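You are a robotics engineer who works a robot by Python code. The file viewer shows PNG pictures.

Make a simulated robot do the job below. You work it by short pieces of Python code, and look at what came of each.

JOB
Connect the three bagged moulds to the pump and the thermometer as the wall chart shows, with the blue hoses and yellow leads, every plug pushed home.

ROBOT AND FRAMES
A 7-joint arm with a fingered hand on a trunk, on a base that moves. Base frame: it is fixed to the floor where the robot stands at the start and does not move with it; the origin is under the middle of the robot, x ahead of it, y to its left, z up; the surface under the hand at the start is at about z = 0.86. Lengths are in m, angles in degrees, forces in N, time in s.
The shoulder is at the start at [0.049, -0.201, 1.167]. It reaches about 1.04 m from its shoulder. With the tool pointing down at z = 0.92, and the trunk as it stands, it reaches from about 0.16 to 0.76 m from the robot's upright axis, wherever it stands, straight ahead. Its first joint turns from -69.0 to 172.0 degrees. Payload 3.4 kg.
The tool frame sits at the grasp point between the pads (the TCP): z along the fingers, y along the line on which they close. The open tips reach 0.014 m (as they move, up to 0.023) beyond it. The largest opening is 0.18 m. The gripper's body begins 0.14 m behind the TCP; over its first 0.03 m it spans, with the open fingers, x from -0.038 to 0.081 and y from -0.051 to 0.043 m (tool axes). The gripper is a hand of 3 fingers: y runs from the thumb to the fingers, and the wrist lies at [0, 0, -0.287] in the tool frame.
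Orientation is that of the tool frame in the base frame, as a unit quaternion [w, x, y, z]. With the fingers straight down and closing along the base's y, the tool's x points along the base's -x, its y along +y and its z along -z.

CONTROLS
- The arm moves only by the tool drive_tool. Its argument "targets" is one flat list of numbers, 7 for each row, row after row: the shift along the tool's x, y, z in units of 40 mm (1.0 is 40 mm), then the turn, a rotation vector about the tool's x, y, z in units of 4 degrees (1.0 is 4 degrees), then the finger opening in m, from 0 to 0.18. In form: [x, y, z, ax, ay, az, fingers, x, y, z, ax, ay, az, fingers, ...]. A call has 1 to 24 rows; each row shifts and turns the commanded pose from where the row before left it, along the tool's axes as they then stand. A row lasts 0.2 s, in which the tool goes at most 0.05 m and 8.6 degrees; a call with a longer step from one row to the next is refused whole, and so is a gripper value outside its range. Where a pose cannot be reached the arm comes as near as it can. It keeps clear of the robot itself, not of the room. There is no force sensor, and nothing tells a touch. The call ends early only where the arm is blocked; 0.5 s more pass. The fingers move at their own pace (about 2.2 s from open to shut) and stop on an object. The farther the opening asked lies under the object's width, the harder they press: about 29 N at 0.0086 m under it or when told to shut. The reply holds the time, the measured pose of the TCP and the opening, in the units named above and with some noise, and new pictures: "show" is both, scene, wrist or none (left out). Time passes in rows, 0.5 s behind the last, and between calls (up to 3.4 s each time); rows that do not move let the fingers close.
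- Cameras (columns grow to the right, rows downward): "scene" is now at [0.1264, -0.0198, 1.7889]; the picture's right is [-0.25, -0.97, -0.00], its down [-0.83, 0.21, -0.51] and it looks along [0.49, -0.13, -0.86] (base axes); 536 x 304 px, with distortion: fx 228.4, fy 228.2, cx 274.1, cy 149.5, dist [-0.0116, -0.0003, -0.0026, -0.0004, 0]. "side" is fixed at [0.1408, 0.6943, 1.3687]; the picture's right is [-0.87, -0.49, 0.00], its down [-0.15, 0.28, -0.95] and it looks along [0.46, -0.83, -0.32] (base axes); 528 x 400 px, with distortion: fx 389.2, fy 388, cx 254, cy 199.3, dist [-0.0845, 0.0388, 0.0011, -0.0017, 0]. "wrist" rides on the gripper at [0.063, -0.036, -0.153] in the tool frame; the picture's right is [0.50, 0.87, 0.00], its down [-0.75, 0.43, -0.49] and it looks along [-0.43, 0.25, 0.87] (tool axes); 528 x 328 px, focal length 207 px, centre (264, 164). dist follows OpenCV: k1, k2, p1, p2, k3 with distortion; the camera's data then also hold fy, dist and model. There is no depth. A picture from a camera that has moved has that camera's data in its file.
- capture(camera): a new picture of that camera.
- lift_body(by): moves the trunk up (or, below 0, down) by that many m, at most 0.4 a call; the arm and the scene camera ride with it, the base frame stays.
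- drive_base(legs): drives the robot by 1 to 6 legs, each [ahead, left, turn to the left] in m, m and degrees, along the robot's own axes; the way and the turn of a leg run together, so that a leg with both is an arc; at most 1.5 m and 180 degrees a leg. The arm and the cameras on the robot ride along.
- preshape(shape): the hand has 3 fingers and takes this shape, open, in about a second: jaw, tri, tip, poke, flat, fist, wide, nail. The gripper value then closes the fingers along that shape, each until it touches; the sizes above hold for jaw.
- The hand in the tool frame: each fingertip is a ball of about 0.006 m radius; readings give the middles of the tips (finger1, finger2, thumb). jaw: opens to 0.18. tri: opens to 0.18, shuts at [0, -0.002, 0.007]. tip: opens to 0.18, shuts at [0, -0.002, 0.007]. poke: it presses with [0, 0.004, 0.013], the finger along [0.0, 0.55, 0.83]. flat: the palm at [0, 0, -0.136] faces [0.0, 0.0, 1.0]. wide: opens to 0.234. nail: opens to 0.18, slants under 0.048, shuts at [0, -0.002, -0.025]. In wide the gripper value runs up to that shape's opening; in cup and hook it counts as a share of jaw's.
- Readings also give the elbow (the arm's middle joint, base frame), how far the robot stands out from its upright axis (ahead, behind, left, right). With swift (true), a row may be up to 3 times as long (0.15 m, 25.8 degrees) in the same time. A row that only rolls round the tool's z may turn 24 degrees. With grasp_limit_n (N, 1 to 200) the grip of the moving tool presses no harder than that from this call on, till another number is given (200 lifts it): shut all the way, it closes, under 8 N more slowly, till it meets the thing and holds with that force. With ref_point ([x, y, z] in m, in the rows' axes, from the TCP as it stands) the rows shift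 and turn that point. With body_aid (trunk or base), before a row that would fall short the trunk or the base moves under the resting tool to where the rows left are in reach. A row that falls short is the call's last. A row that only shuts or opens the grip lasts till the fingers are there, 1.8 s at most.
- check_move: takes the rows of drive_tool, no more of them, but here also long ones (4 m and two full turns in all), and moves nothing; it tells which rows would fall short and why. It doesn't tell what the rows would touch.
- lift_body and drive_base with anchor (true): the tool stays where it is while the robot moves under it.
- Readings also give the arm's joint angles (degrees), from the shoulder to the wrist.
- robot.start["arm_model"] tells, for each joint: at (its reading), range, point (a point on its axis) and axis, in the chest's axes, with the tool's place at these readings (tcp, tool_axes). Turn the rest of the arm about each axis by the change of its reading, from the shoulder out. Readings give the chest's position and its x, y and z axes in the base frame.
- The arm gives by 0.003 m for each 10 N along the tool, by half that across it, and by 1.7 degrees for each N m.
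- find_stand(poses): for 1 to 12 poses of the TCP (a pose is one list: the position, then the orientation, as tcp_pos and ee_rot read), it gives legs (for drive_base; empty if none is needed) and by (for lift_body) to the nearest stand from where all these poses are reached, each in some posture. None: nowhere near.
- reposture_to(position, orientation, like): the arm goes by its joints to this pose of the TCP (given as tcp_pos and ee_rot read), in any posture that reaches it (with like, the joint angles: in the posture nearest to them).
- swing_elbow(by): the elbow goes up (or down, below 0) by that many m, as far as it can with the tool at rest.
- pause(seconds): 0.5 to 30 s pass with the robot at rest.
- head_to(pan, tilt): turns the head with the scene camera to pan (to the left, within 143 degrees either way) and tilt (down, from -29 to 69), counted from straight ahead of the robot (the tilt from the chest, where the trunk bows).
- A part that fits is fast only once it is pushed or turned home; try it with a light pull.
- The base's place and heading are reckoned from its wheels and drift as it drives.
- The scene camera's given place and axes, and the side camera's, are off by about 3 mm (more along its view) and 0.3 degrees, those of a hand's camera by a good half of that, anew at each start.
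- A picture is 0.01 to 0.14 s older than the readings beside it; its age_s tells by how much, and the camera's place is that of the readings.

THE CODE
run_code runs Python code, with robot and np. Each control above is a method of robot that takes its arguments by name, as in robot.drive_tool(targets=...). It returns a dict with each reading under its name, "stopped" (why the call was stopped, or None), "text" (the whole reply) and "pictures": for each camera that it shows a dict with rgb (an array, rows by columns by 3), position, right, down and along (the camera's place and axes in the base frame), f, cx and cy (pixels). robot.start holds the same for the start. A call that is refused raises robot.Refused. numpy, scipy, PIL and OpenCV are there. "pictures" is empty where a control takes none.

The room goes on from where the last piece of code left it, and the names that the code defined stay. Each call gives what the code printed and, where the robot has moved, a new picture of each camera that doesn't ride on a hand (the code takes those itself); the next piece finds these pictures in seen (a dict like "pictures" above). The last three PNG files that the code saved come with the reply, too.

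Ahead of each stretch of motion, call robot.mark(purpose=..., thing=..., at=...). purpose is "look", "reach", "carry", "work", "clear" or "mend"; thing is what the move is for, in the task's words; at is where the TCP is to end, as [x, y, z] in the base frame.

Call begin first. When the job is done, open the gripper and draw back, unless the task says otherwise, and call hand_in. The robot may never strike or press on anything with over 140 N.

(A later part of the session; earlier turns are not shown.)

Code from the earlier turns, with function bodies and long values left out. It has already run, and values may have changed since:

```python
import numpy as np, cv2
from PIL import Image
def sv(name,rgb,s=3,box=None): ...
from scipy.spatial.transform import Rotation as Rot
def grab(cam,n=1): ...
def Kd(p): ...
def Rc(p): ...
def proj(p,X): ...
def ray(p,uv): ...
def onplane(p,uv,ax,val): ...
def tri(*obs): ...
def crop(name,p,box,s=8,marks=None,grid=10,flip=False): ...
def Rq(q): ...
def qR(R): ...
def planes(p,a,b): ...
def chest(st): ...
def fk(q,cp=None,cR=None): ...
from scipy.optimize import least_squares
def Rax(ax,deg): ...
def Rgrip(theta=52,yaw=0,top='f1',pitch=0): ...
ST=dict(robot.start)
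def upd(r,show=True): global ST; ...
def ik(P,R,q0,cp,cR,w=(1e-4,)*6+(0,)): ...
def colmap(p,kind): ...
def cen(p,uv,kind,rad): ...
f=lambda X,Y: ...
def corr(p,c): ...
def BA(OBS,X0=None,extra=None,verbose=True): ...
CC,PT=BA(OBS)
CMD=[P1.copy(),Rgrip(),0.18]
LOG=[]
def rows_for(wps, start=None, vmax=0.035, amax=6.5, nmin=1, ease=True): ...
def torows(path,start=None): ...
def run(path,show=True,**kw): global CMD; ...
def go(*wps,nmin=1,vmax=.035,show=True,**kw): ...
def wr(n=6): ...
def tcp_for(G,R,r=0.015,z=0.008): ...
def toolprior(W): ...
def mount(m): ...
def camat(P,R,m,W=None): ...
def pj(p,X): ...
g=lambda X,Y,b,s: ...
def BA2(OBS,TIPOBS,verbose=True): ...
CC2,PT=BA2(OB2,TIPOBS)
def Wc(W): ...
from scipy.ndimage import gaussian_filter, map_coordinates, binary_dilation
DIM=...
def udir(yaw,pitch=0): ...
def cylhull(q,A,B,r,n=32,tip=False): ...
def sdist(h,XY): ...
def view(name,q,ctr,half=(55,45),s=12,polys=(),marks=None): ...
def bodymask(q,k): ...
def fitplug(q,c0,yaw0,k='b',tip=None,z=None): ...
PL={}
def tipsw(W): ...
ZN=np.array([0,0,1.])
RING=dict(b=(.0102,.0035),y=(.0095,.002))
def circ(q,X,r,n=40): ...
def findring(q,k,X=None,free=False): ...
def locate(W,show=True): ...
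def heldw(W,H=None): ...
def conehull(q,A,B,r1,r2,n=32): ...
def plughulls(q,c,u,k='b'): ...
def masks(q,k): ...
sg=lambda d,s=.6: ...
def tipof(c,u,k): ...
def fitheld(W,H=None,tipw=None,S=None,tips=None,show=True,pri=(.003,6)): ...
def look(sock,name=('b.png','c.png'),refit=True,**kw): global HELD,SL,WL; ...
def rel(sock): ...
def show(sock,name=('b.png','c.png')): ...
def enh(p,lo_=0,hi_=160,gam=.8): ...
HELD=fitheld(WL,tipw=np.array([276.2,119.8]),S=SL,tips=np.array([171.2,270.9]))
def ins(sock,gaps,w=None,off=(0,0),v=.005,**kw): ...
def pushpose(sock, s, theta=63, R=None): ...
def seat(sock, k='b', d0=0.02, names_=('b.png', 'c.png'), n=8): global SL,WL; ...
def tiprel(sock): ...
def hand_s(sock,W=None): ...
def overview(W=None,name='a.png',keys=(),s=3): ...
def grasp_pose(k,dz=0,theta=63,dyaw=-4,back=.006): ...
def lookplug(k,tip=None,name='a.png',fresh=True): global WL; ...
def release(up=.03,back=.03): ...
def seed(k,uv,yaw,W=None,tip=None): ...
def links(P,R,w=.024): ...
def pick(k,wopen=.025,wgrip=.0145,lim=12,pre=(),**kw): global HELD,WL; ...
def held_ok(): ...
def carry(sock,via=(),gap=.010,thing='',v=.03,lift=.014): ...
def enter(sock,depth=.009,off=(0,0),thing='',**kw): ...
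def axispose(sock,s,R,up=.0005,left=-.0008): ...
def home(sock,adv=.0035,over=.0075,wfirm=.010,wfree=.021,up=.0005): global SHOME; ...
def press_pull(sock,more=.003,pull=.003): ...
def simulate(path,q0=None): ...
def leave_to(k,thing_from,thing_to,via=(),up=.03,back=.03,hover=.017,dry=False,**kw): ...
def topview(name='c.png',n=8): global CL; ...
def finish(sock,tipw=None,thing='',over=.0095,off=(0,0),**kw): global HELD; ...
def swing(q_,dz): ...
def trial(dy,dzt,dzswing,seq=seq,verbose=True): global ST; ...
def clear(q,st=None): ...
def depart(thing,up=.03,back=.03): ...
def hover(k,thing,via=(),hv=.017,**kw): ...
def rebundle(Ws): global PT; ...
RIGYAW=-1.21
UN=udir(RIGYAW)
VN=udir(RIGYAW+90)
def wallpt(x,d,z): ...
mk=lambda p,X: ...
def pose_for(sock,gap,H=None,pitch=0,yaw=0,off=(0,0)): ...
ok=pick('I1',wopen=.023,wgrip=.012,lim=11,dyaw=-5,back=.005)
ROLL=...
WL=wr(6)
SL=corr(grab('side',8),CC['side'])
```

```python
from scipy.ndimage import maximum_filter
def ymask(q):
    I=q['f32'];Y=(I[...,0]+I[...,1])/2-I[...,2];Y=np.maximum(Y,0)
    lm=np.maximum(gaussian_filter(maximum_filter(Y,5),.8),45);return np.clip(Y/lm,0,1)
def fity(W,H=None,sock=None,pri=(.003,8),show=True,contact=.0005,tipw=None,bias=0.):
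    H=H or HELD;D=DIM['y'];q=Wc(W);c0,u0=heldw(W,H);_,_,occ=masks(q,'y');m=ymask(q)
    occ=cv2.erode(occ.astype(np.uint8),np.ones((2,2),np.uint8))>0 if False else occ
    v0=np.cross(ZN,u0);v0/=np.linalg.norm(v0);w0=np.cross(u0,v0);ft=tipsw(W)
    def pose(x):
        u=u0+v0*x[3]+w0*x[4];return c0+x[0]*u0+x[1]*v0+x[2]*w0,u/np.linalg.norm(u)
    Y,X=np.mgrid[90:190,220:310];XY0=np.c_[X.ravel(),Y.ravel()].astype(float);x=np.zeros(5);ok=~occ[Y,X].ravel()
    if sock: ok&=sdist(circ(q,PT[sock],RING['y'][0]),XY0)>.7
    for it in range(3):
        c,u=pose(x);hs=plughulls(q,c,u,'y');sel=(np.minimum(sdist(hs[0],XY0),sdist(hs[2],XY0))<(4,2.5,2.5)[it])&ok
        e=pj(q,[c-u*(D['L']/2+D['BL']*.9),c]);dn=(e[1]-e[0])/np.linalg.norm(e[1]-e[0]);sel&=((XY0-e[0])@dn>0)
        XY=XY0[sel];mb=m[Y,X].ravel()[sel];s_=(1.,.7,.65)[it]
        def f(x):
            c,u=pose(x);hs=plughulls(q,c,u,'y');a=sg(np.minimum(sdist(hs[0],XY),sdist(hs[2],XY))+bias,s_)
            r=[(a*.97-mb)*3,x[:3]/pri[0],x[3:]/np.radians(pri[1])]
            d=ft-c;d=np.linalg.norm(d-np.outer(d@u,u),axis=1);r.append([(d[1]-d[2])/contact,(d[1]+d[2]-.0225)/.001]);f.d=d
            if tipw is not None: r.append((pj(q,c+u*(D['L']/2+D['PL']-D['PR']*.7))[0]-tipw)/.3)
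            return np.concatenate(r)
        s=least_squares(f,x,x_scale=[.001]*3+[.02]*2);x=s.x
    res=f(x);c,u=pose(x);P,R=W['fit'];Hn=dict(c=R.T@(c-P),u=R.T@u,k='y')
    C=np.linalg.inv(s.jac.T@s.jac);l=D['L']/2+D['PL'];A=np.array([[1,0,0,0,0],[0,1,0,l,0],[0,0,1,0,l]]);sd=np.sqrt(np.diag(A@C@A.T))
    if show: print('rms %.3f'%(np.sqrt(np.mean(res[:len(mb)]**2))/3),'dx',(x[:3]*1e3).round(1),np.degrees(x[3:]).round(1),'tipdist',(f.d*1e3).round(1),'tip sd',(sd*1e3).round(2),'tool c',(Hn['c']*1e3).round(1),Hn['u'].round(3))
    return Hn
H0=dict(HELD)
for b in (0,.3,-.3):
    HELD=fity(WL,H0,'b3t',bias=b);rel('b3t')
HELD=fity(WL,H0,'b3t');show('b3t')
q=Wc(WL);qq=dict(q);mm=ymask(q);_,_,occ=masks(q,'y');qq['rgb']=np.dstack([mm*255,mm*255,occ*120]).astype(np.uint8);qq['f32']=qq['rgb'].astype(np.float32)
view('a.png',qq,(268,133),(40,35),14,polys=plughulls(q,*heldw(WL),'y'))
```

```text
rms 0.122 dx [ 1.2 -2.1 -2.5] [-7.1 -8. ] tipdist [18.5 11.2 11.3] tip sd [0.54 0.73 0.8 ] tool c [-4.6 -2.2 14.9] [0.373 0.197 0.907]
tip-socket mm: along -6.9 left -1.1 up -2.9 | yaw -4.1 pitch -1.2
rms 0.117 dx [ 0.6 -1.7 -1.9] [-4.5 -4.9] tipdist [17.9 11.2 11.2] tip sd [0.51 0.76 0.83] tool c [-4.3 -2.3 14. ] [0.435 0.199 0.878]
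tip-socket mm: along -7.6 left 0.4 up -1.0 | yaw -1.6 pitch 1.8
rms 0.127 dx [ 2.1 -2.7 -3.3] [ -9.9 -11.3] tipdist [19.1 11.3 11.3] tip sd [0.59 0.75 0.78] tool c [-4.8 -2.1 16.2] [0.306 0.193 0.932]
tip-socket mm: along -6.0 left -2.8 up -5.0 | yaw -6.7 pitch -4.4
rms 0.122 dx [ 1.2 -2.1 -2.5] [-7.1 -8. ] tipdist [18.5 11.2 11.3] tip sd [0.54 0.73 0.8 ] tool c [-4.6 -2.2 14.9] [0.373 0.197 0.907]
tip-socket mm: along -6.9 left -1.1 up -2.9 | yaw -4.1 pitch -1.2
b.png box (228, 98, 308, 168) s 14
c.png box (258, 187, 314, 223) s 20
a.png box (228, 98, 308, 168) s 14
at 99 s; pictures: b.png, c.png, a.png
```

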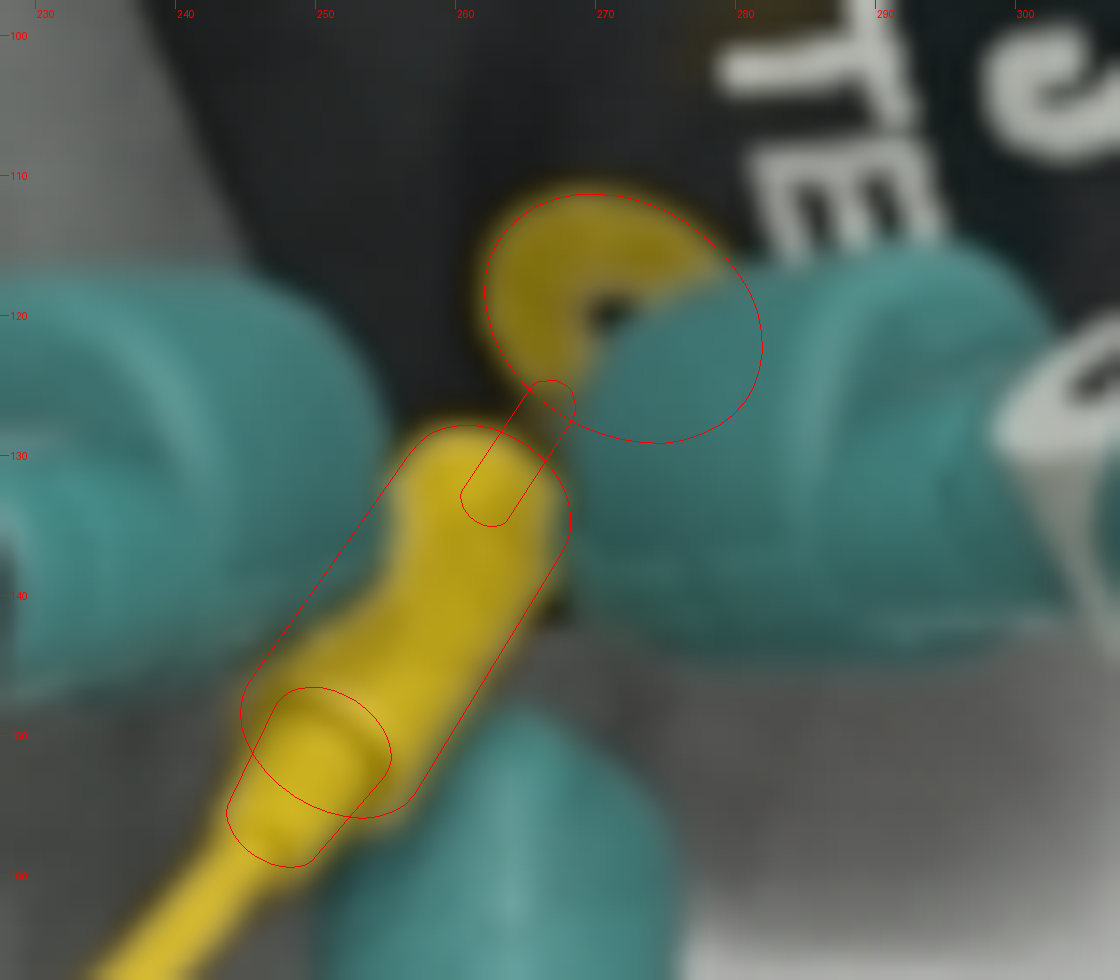

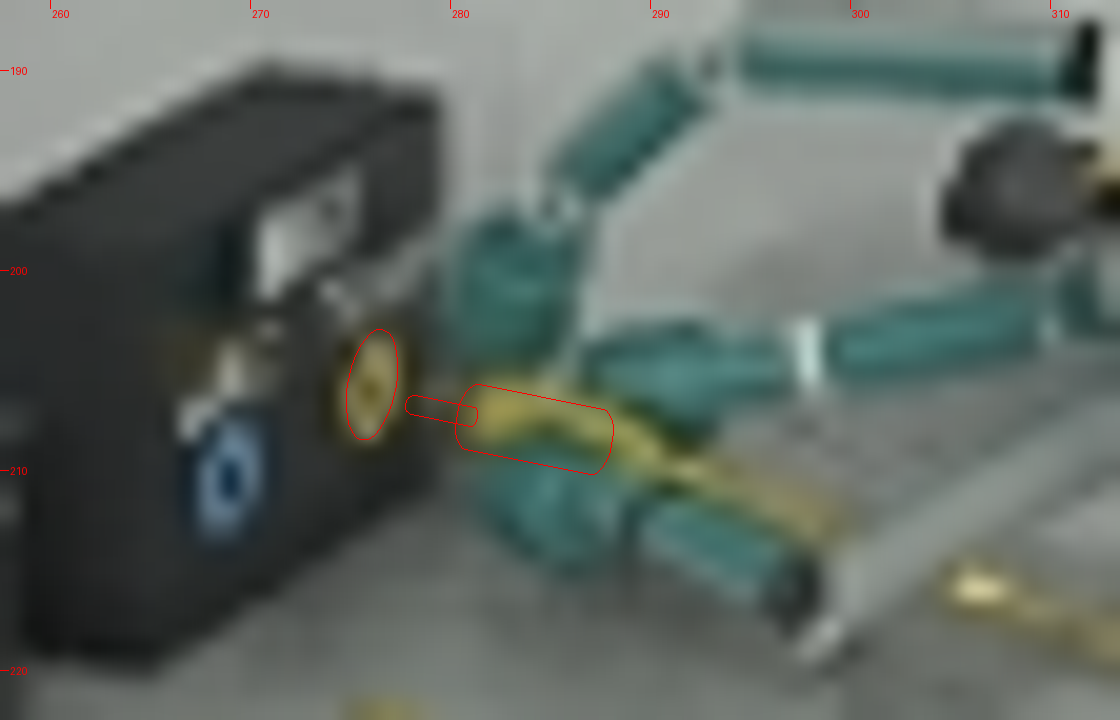

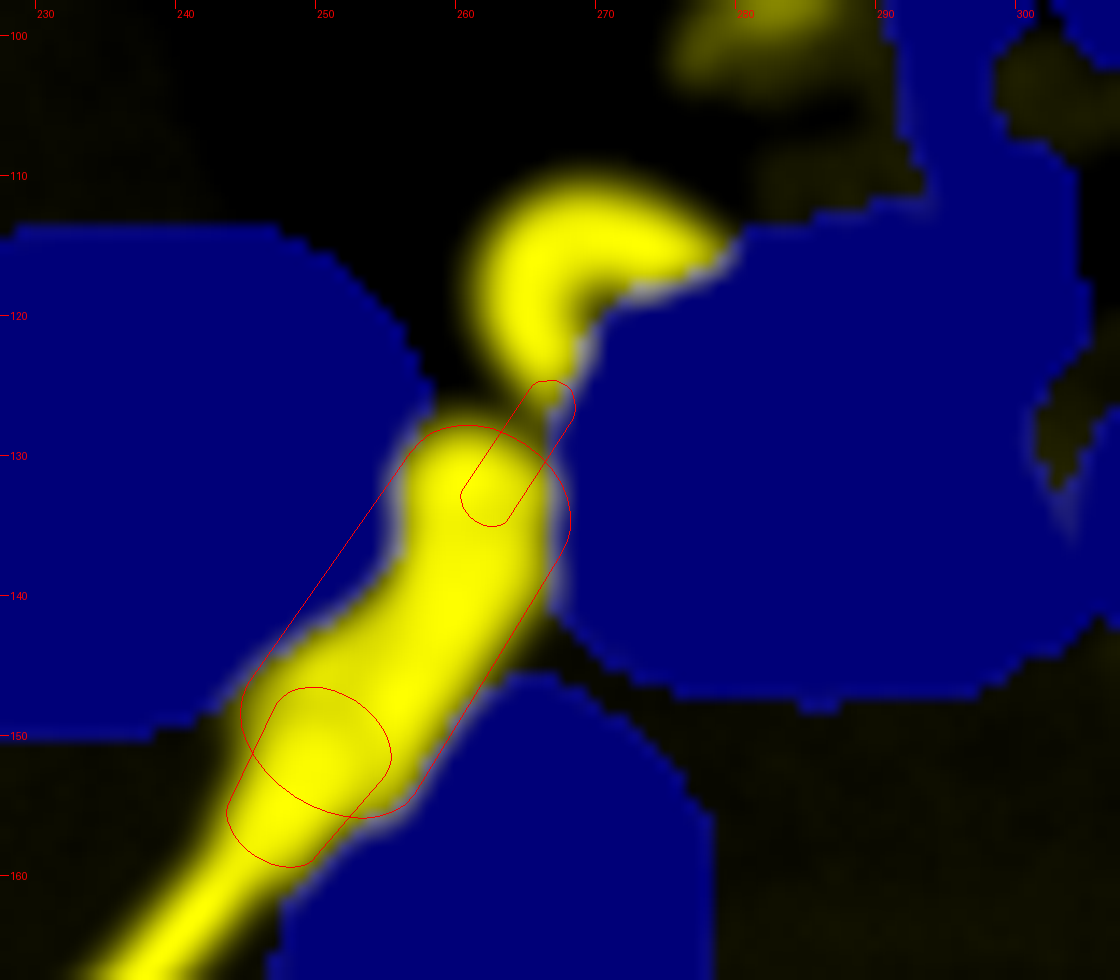

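```python
for W in LOG[-5:]: print(W['st']['clock'],W['st']['width'],W['st']['fingertips'],W['cmd'][2])
ims=[]
for W in LOG[-4:]:
    im=Image.fromarray(W['rgb'][100:175,225:305]).resize((640,600),Image.BICUBIC);ims.append(im)
M=Image.new('RGB',(1280,1200))
for i,im in enumerate(ims): M.paste(im,((i%2)*640,(i//2)*600))
M.save('a.png')
r=robot.capture(camera='wrist');print(r['text'])
```

```text
85.4 0.017 [[0.0093, 0.0053, 0.0053], [-0.0105, 0.0059, 0.0065], [-0.0005, -0.0106, 0.0054]] 0.01
92.4 0.0259 [[0.0161, 0.0101, 0.0067], [-0.0171, 0.0097, 0.0074], [0.0008, -0.0198, 0.0076]] 0.026
94.8 0.0129 [[0.0044, 0.0023, 0.0043], [-0.0073, 0.0085, 0.0058], [-0.0001, -0.0116, 0.0061]] 0.012
94.8 0.0129 [[0.0044, 0.0023, 0.0043], [-0.0073, 0.0085, 0.0058], [-0.0001, -0.0116, 0.0061]] 0.012
98.6 0.0145 [[0.0098, 0.006, 0.0066], [-0.0109, 0.0069, 0.0072], [-0.0003, -0.0124, 0.0071]] 0.012
taken
at 99 s; pictures: a.png
```

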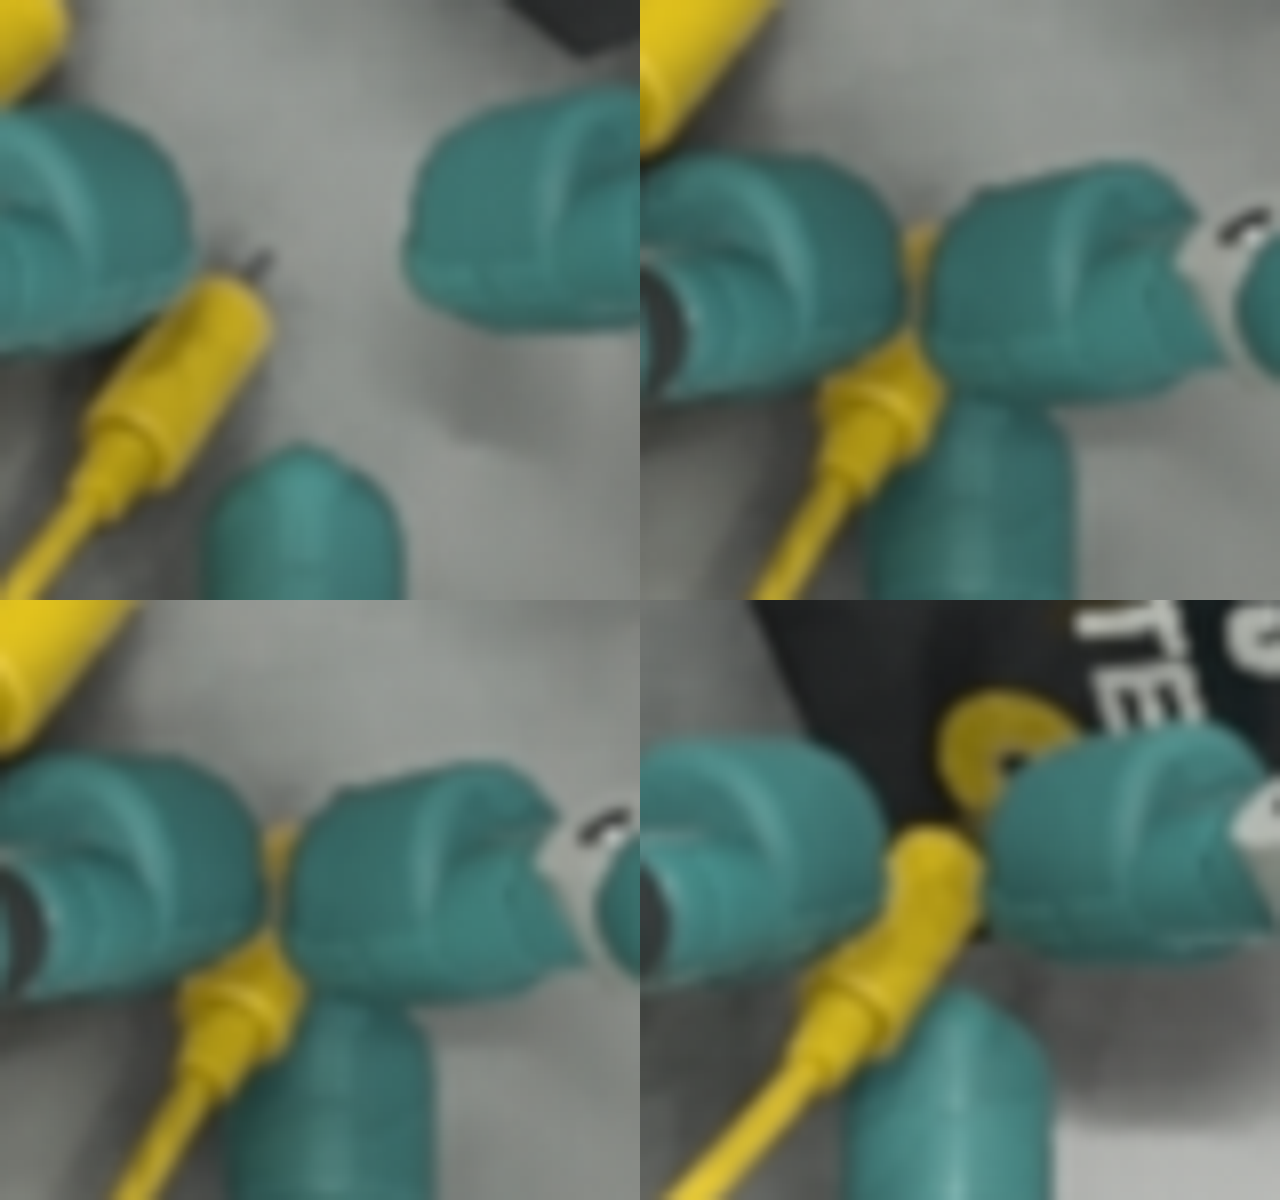

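```python
def fitflat(W,k,c0,yaw0,bias,free=True):
    q=Wc(W);_,_,occ=masks(q,'y');m=ymask(q);D=DIM['y'];x=np.array([c0[0],c0[1],yaw0,0.])
    uv=pj(q,c0)[0].astype(int);Y,X=np.mgrid[max(uv[1]-45,0):min(uv[1]+45,328),max(uv[0]-45,0):uv[0]+45];XY0=np.c_[X.ravel(),Y.ravel()].astype(float);ok=~occ[Y,X].ravel()
    for it in range(3):
        c=np.r_[x[:2],.866];u=udir(x[2],x[3]);hs=plughulls(q,c,u,'y');sel=(np.minimum(sdist(hs[0],XY0),sdist(hs[2],XY0))<(4,2.5,2.5)[it])&ok
        e=pj(q,[c-u*(D['L']/2+D['BL']*.9),c]);dn=(e[1]-e[0])/np.linalg.norm(e[1]-e[0]);sel&=((XY0-e[0])@dn>0);XY=XY0[sel];mb=m[Y,X].ravel()[sel]
        def f(x):
            hs=plughulls(q,np.r_[x[:2],.866],udir(x[2],x[3]),'y');return sg(np.minimum(sdist(hs[0],XY),sdist(hs[2],XY))+bias,(1,.7,.65)[it])*.97-mb
        s=least_squares(f,x,x_scale=[.001,.001,1,1]);x=s.x
    return x,np.sqrt(np.mean(s.fun**2))
for W,ks in ((LOG[-4],['I1','I0','G1']),(LOG[-2],['I0','G1','H1'])):
    for k in ks:
        for b in (-.3,0,.3,.6):
            x,e=fitflat(W,k,*PL[k],b);print(k,b,(x[:2]*1e3).round(1),x[2:].round(1),round(e,3))
```

```text
I1 -0.3 [ 636.2 -441.3] [-41.   -7.4] 0.102
I1 0 [ 636.1 -441.3] [-40.   -4.3] 0.089
I1 0.3 [ 635.9 -441.3] [-38.3  -0.4] 0.087
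I1 0.6 [ 635.8 -441.2] [-36.4   3.7] 0.099
I0 -0.3 [ 661.7 -407.6] [-38.1  -5.7] 0.114
I0 0 [ 662.  -407.6] [-38.4  -4.1] 0.101
I0 0.3 [ 662.  -407.5] [-38.1  -1.5] 0.092
I0 0.6 [ 662.  -407.3] [-37.6   1.7] 0.093
G1 -0.3 [ 674.1 -358.7] [ 1.2 -7.1] 0.09
G1 0 [ 674.  -358.6] [ 2.4 -4.1] 0.085
G1 0.3 [ 673.9 -358.6] [ 3.7 -1.2] 0.09
G1 0.6 [ 673.7 -358.6] [5.5 2.9] 0.104
I0 -0.3 [ 662.  -407.8] [-39.   -5.7] 0.102
I0 0 [ 661.9 -407.7] [-38.2  -2.9] 0.085
I0 0.3 [ 661.9 -407.6] [-37.4  -0.1] 0.08
I0 0.6 [ 661.7 -407.5] [-36.3   3.3] 0.088
G1 -0.3 [ 674.3 -358.7] [ 0.7 -6.9] 0.085
G1 0 [ 674.2 -358.7] [ 1.9 -4.5] 0.081
G1 0.3 [ 674.  -358.7] [ 3.2 -1.8] 0.087
G1 0.6 [ 673.9 -358.7] [4.8 1.2] 0.101
H1 -0.3 [ 567.4 -386.3] [ 3.7 -6.3] 0.179
H1 0 [ 567.4 -386.2] [ 2.9 -7.3] 0.188
H1 0.3 [ 567.5 -386.1] [ 2.5 -7.7] 0.204
H1 0.6 [ 567.5 -386. ] [ 2.8 -7.3] 0.224
at 99 s; pictures: none, as the robot has not moved
```

```python
def look(sock,name=('b.png','c.png'),refit=True,**kw):
    global HELD,WL,SL
    WL=wr(8);q=locate(WL);SL=corr(grab('side',8),CC['side'])
    if refit: HELD=fitheld(WL,**kw) if HELD['k']=='b' else fity(WL,sock=sock,bias=.35,pri=(.003,4))
    show(sock,name)
HELD=fity(WL,H0,'b3t',bias=.35);rel('b3t')
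enter('b3t',depth=.007,thing='yellow lead, plug for BAG 3 TEMP')
tiprel('b3t')
```

```text
rms 0.116 dx [ 0.4 -1.6 -1.8] [-3.9 -4.1] tipdist [17.8 11.2 11.2] tip sd [0.51 0.78 0.85] tool c [-4.3 -2.3 13.7] [0.451 0.2   0.87 ]
tip-socket mm: along -7.8 left 0.8 up -0.5 | yaw -0.9 pitch 2.6
t 100.4 stop None tcp [0.6961, -0.5145, 0.9017] err mm [1.7 0.9 0.3] deg [0.1 0.2 0.3] w 0.0113 
   q [7.5, 43.8, -21.9, 82.8, -7.9, -25.8, 103.7] elb [0.0857, -0.4573, 1.0896] tips [[0.0098, 0.006, 0.0066], [-0.01, 0.0055, 0.0071], [-0.0006, -0.012, 0.0066]]
rings {'t3': (0.0, 0.4, 0.99), 'b3v': (-0.1, -0.3, 1.01)}
fit-cmd mm [1.6 0.8 0.3] deg [0.16 0.07 0.2 ]
rms 0.144 dx [-5.3 -0.3 -4.9] [-2.6  8. ] tipdist [21.5 12.6 11.8] tip sd [0.51 0.96 1.05] tool c [-9.8 -6.4 11.5] [0.501 0.321 0.804]
tip-socket mm: along 3.0 left -1.7 up -1.2 | yaw -2.4 pitch 7.9
b.png box (228, 98, 308, 168) s 14
c.png box (258, 187, 314, 223) s 20
tips (along,left,up) mm
 [[-16.3   4.   17.2]
 [-24.8  -8.7   4.7]
 [-24.6  10.5  -0.7]]
at 100 s; pictures: scene, side, b.png, c.png
```

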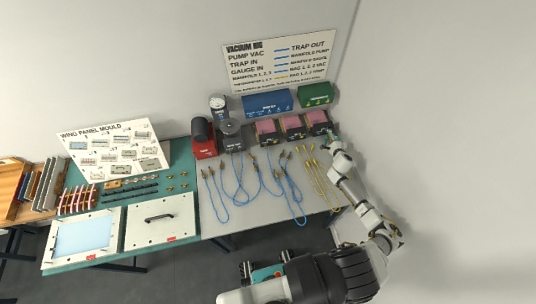

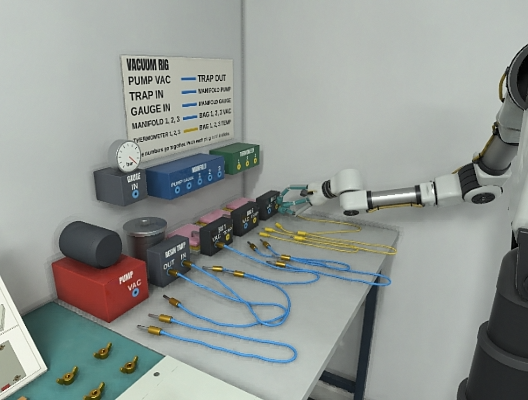

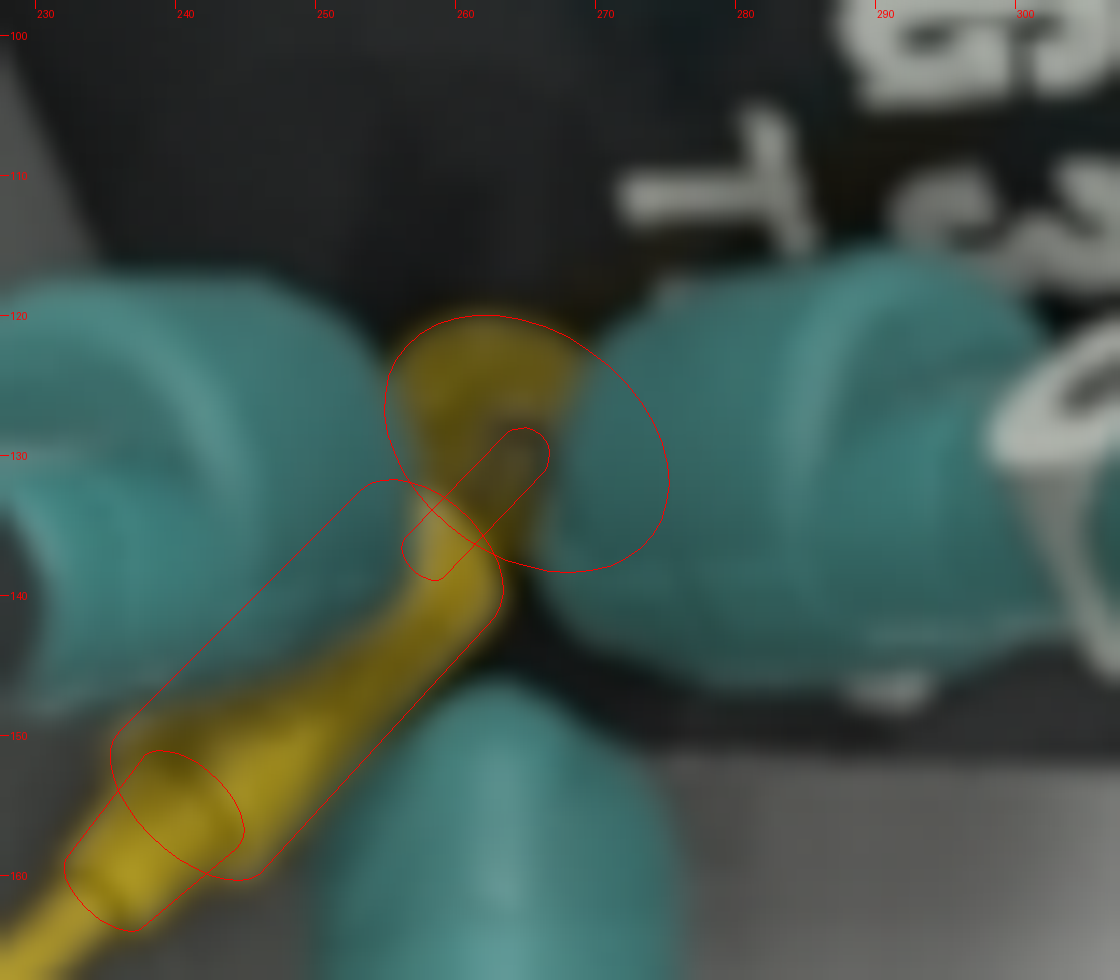

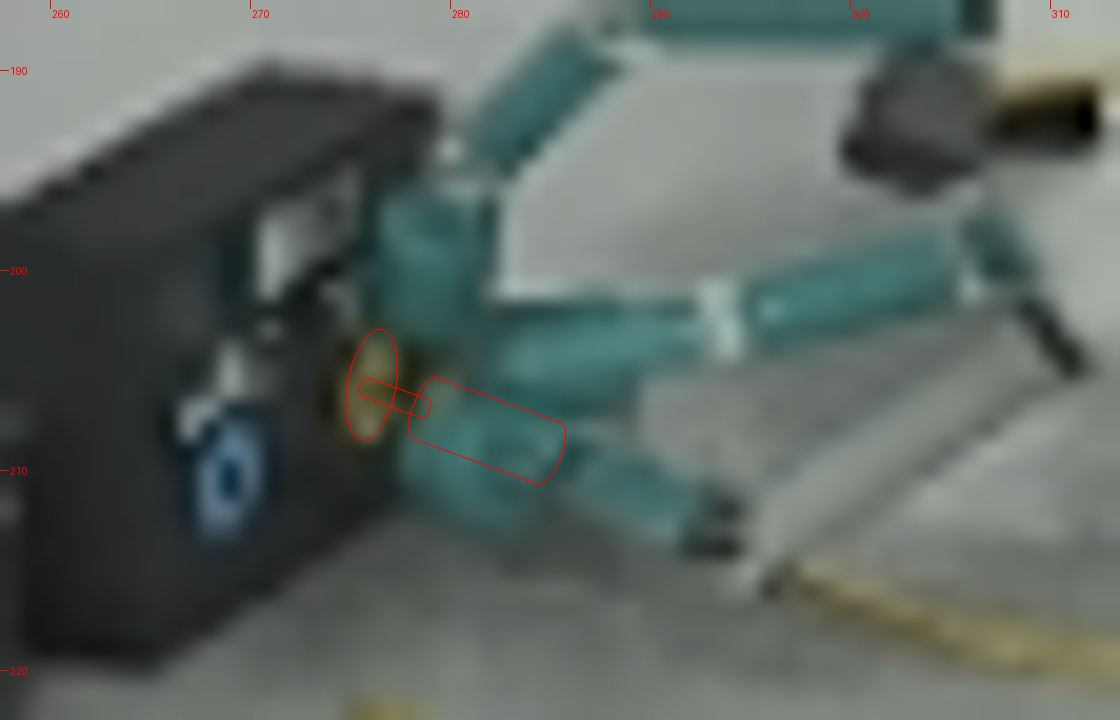

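```python
def fitin(W,sock,d0=.004,yp=(0,0),pri=20,bias=.35,show=True):
    # yellow plug whose pin passes through the socket mouth
    D=DIM['y'];q=Wc(W);_,_,occ=masks(q,'y');m=ymask(q)
    def pose(x):
        u=udir(RIGYAW+x[1],x[2]);return PT[sock]+u*(x[0]-D['PL']-D['L']/2)+VN*x[3]+ZN*x[4],u
    x=np.array([d0,yp[0],yp[1],0,0.]);uv=pj(q,pose(x)[0])[0].astype(int);Y,X=np.mgrid[max(uv[1]-45,0):min(uv[1]+45,328),max(uv[0]-45,0):uv[0]+45];XY0=np.c_[X.ravel(),Y.ravel()].astype(float)
    ok=~occ[Y,X].ravel()&(sdist(circ(q,PT[sock],RING['y'][0]),XY0)>.7)
    for it in range(3):
        c,u=pose(x);hs=plughulls(q,c,u,'y');sel=(np.minimum(sdist(hs[0],XY0),sdist(hs[2],XY0))<(5,2.5,2.5)[it])&ok
        e=pj(q,[c-u*(D['L']/2+D['BL']*.9),c]);dn=(e[1]-e[0])/np.linalg.norm(e[1]-e[0]);sel&=((XY0-e[0])@dn>0);XY=XY0[sel];mb=m[Y,X].ravel()[sel]
        def f(x):
            hs=plughulls(q,*pose(x),'y');return np.r_[(sg(np.minimum(sdist(hs[0],XY),sdist(hs[2],XY))+bias,(1,.7,.65)[it])*.97-mb)*3,x[1:3]/pri,x[3:]/.0004]
        s=least_squares(f,x,x_scale=[.001,1,1,.001,.001]);x=s.x
    sd=np.sqrt(np.diag(np.linalg.inv(s.jac.T@s.jac)));c,u=pose(x)
    if show:
        print('depth %.1f yaw %.1f pitch %.1f'%(x[0]*1e3,x[1],x[2]),'off',(x[3:]*1e3).round(1),'sd',(sd[:3]*[1e3,1,1]).round(1),'rms %.3f'%(np.sqrt(np.mean(s.fun[:len(mb)]**2))/3))
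        view('b.png',enh(q,0,200),pj(q,c)[0],(40,35),14,polys=plughulls(q,c,u,'y')+[circ(q,PT[sock],RING['y'][0])])
        view('c.png',enh(SL,0,200),pj(SL,PT[sock])[0]+[14,2],(28,18),20,polys=plughulls(SL,c,u,'y')+[circ(SL,PT[sock],RING['y'][0])])
    return x,c,u
x,c,u=fitin(WL,'b3t',.003,(-2,8))
t=tipsw(WL)-c;print('tip dist',(np.linalg.norm(t-np.outer(t@u,u),axis=1)*1e3).round(1),'along',(t@u*1e3).round(1),'centre rel',((c-PT['b3t'])*1e3).round(1))
view('a.png',enh(Wc(WL),0,200),(240,170),(90,75),6)
```

```text
depth 3.8 yaw 5.2 pitch 16.7 off [ 0. -0.] sd [1.1 4.7 5.5] rms 0.132
b.png box (209, 110, 289, 180) s 14
c.png box (262, 189, 318, 225) s 20
tip dist [21.8 13.5 14. ] along [12.7 -0.2  0.2] centre rel [-21.9  -1.5  -6.6]
a.png box (150, 95, 330, 245) s 6
at 100 s; pictures: b.png, c.png, a.png
```

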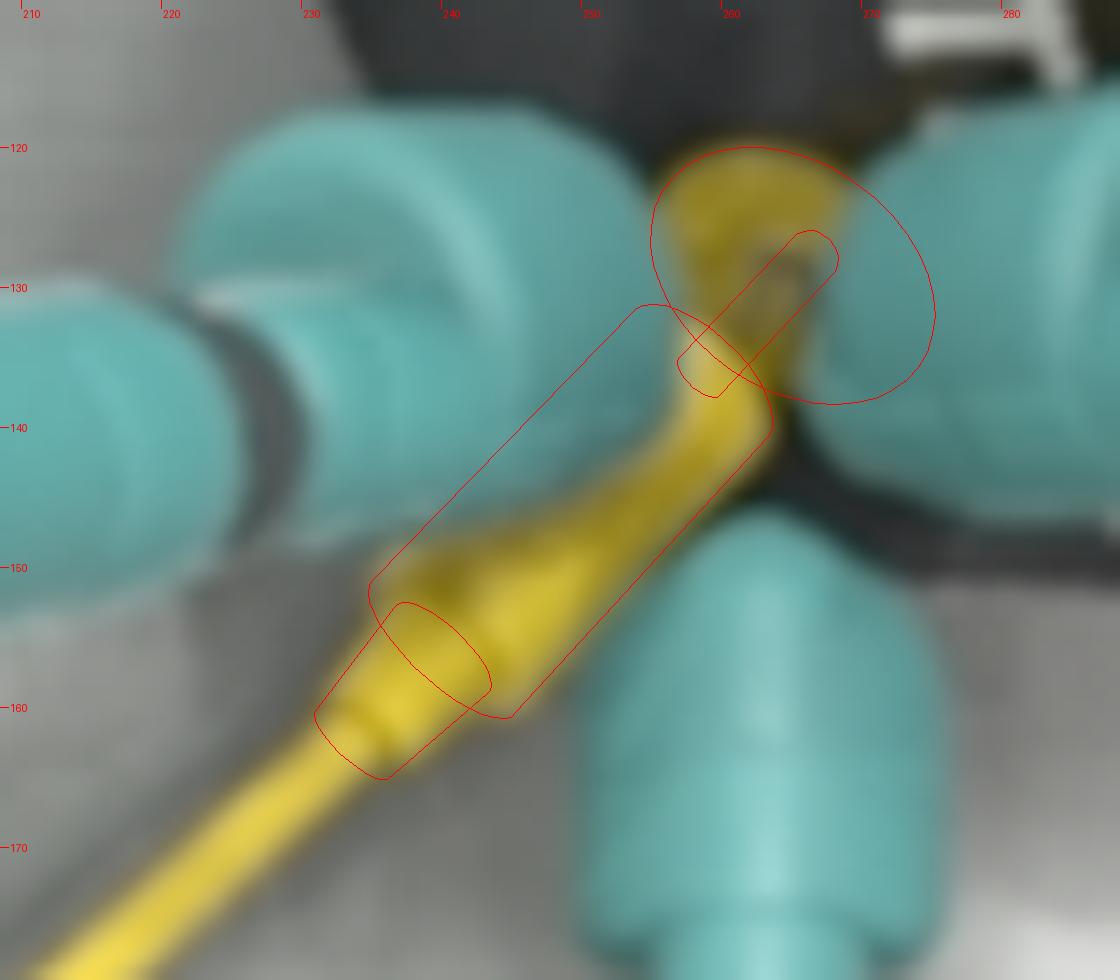

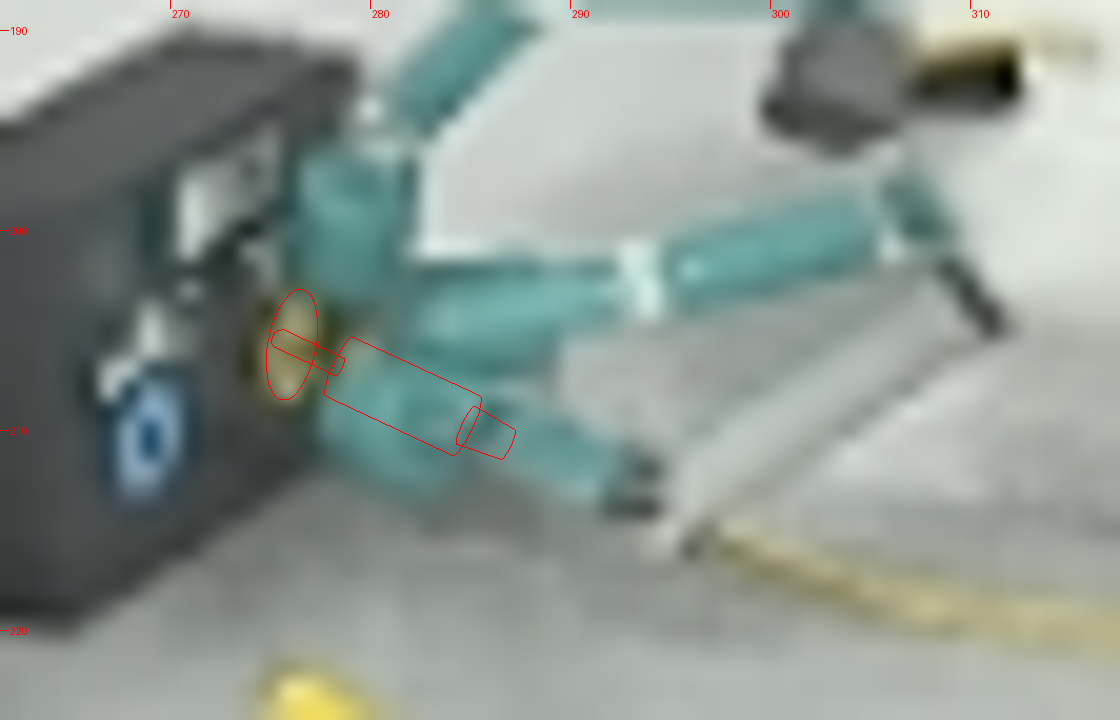

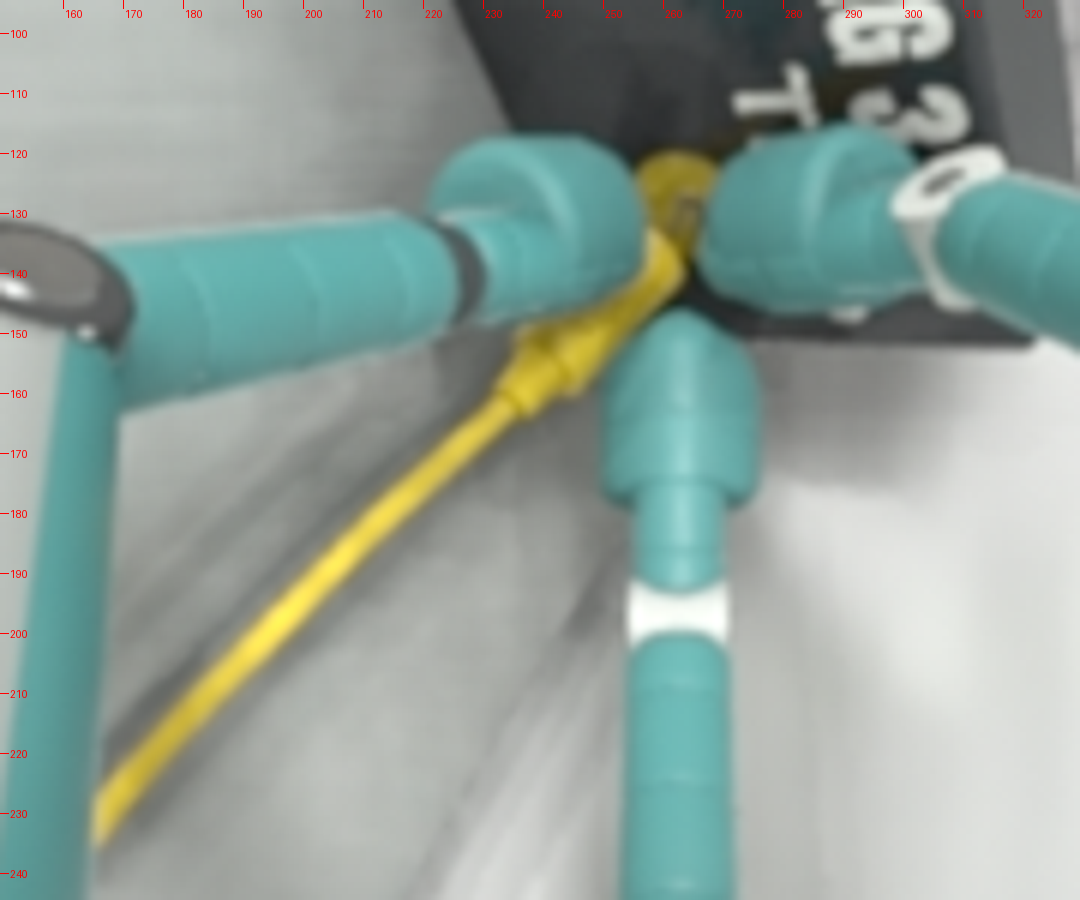

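```python
R=CMD[1];e=WL['fit'][0]-WL['cmd'][0];print(e)
P1=axispose('b3t',-.0285-.0012,R,up=-.0038,left=-.0015)
robot.mark(purpose='mend',thing='yellow lead, plug for BAG 3 TEMP',at=P1.tolist())
run([(CMD[0],R,.027)]+rows_for([(P1,R,.027,.005)]))
WL=wr(8);locate(WL);SL=corr(grab('side',12),CC['side'])
x,c,u=fitin(WL,'b3t',.0038,(3,14));tiprel('b3t')
view('a.png',enh(Wc(WL),0,200),(255,140),(50,42),12)
```

```text
[0.0016 0.0008 0.0003]
t 102.3 stop None tcp [0.6883, -0.5159, 0.891] err mm [0.5 1.9 0.4] deg [0.1 0.2 0.3] w 0.0266 
   q [6.1, 42.9, -20.6, 81.9, -9.2, -24.4, 103.7] elb [0.0841, -0.4502, 1.0874] tips [[0.0168, 0.0102, 0.0073], [-0.0176, 0.0106, 0.0077], [0.0, -0.0197, 0.0068]]
rings {'t3': (0.0, 0.2, 0.99), 'b3v': (0.0, -0.1, 1.01)}
fit-cmd mm [1.4 1.5 0.2] deg [0.24 0.07 0.2 ]
depth -1.7 yaw -6.3 pitch 2.2 off [ 0.6 -0.3] sd [1.5 1.8 2.2] rms 0.076
b.png box (222, 103, 302, 173) s 14
c.png box (262, 189, 318, 225) s 20
tips (along,left,up) mm
 [[-18.4   3.5  13. ]
 [-33.4 -19.4  -7.8]
 [-32.5  14.7 -16.2]]
a.png box (205, 98, 305, 182) s 12
at 102 s; pictures: scene, side, b.png, c.png, a.png
```

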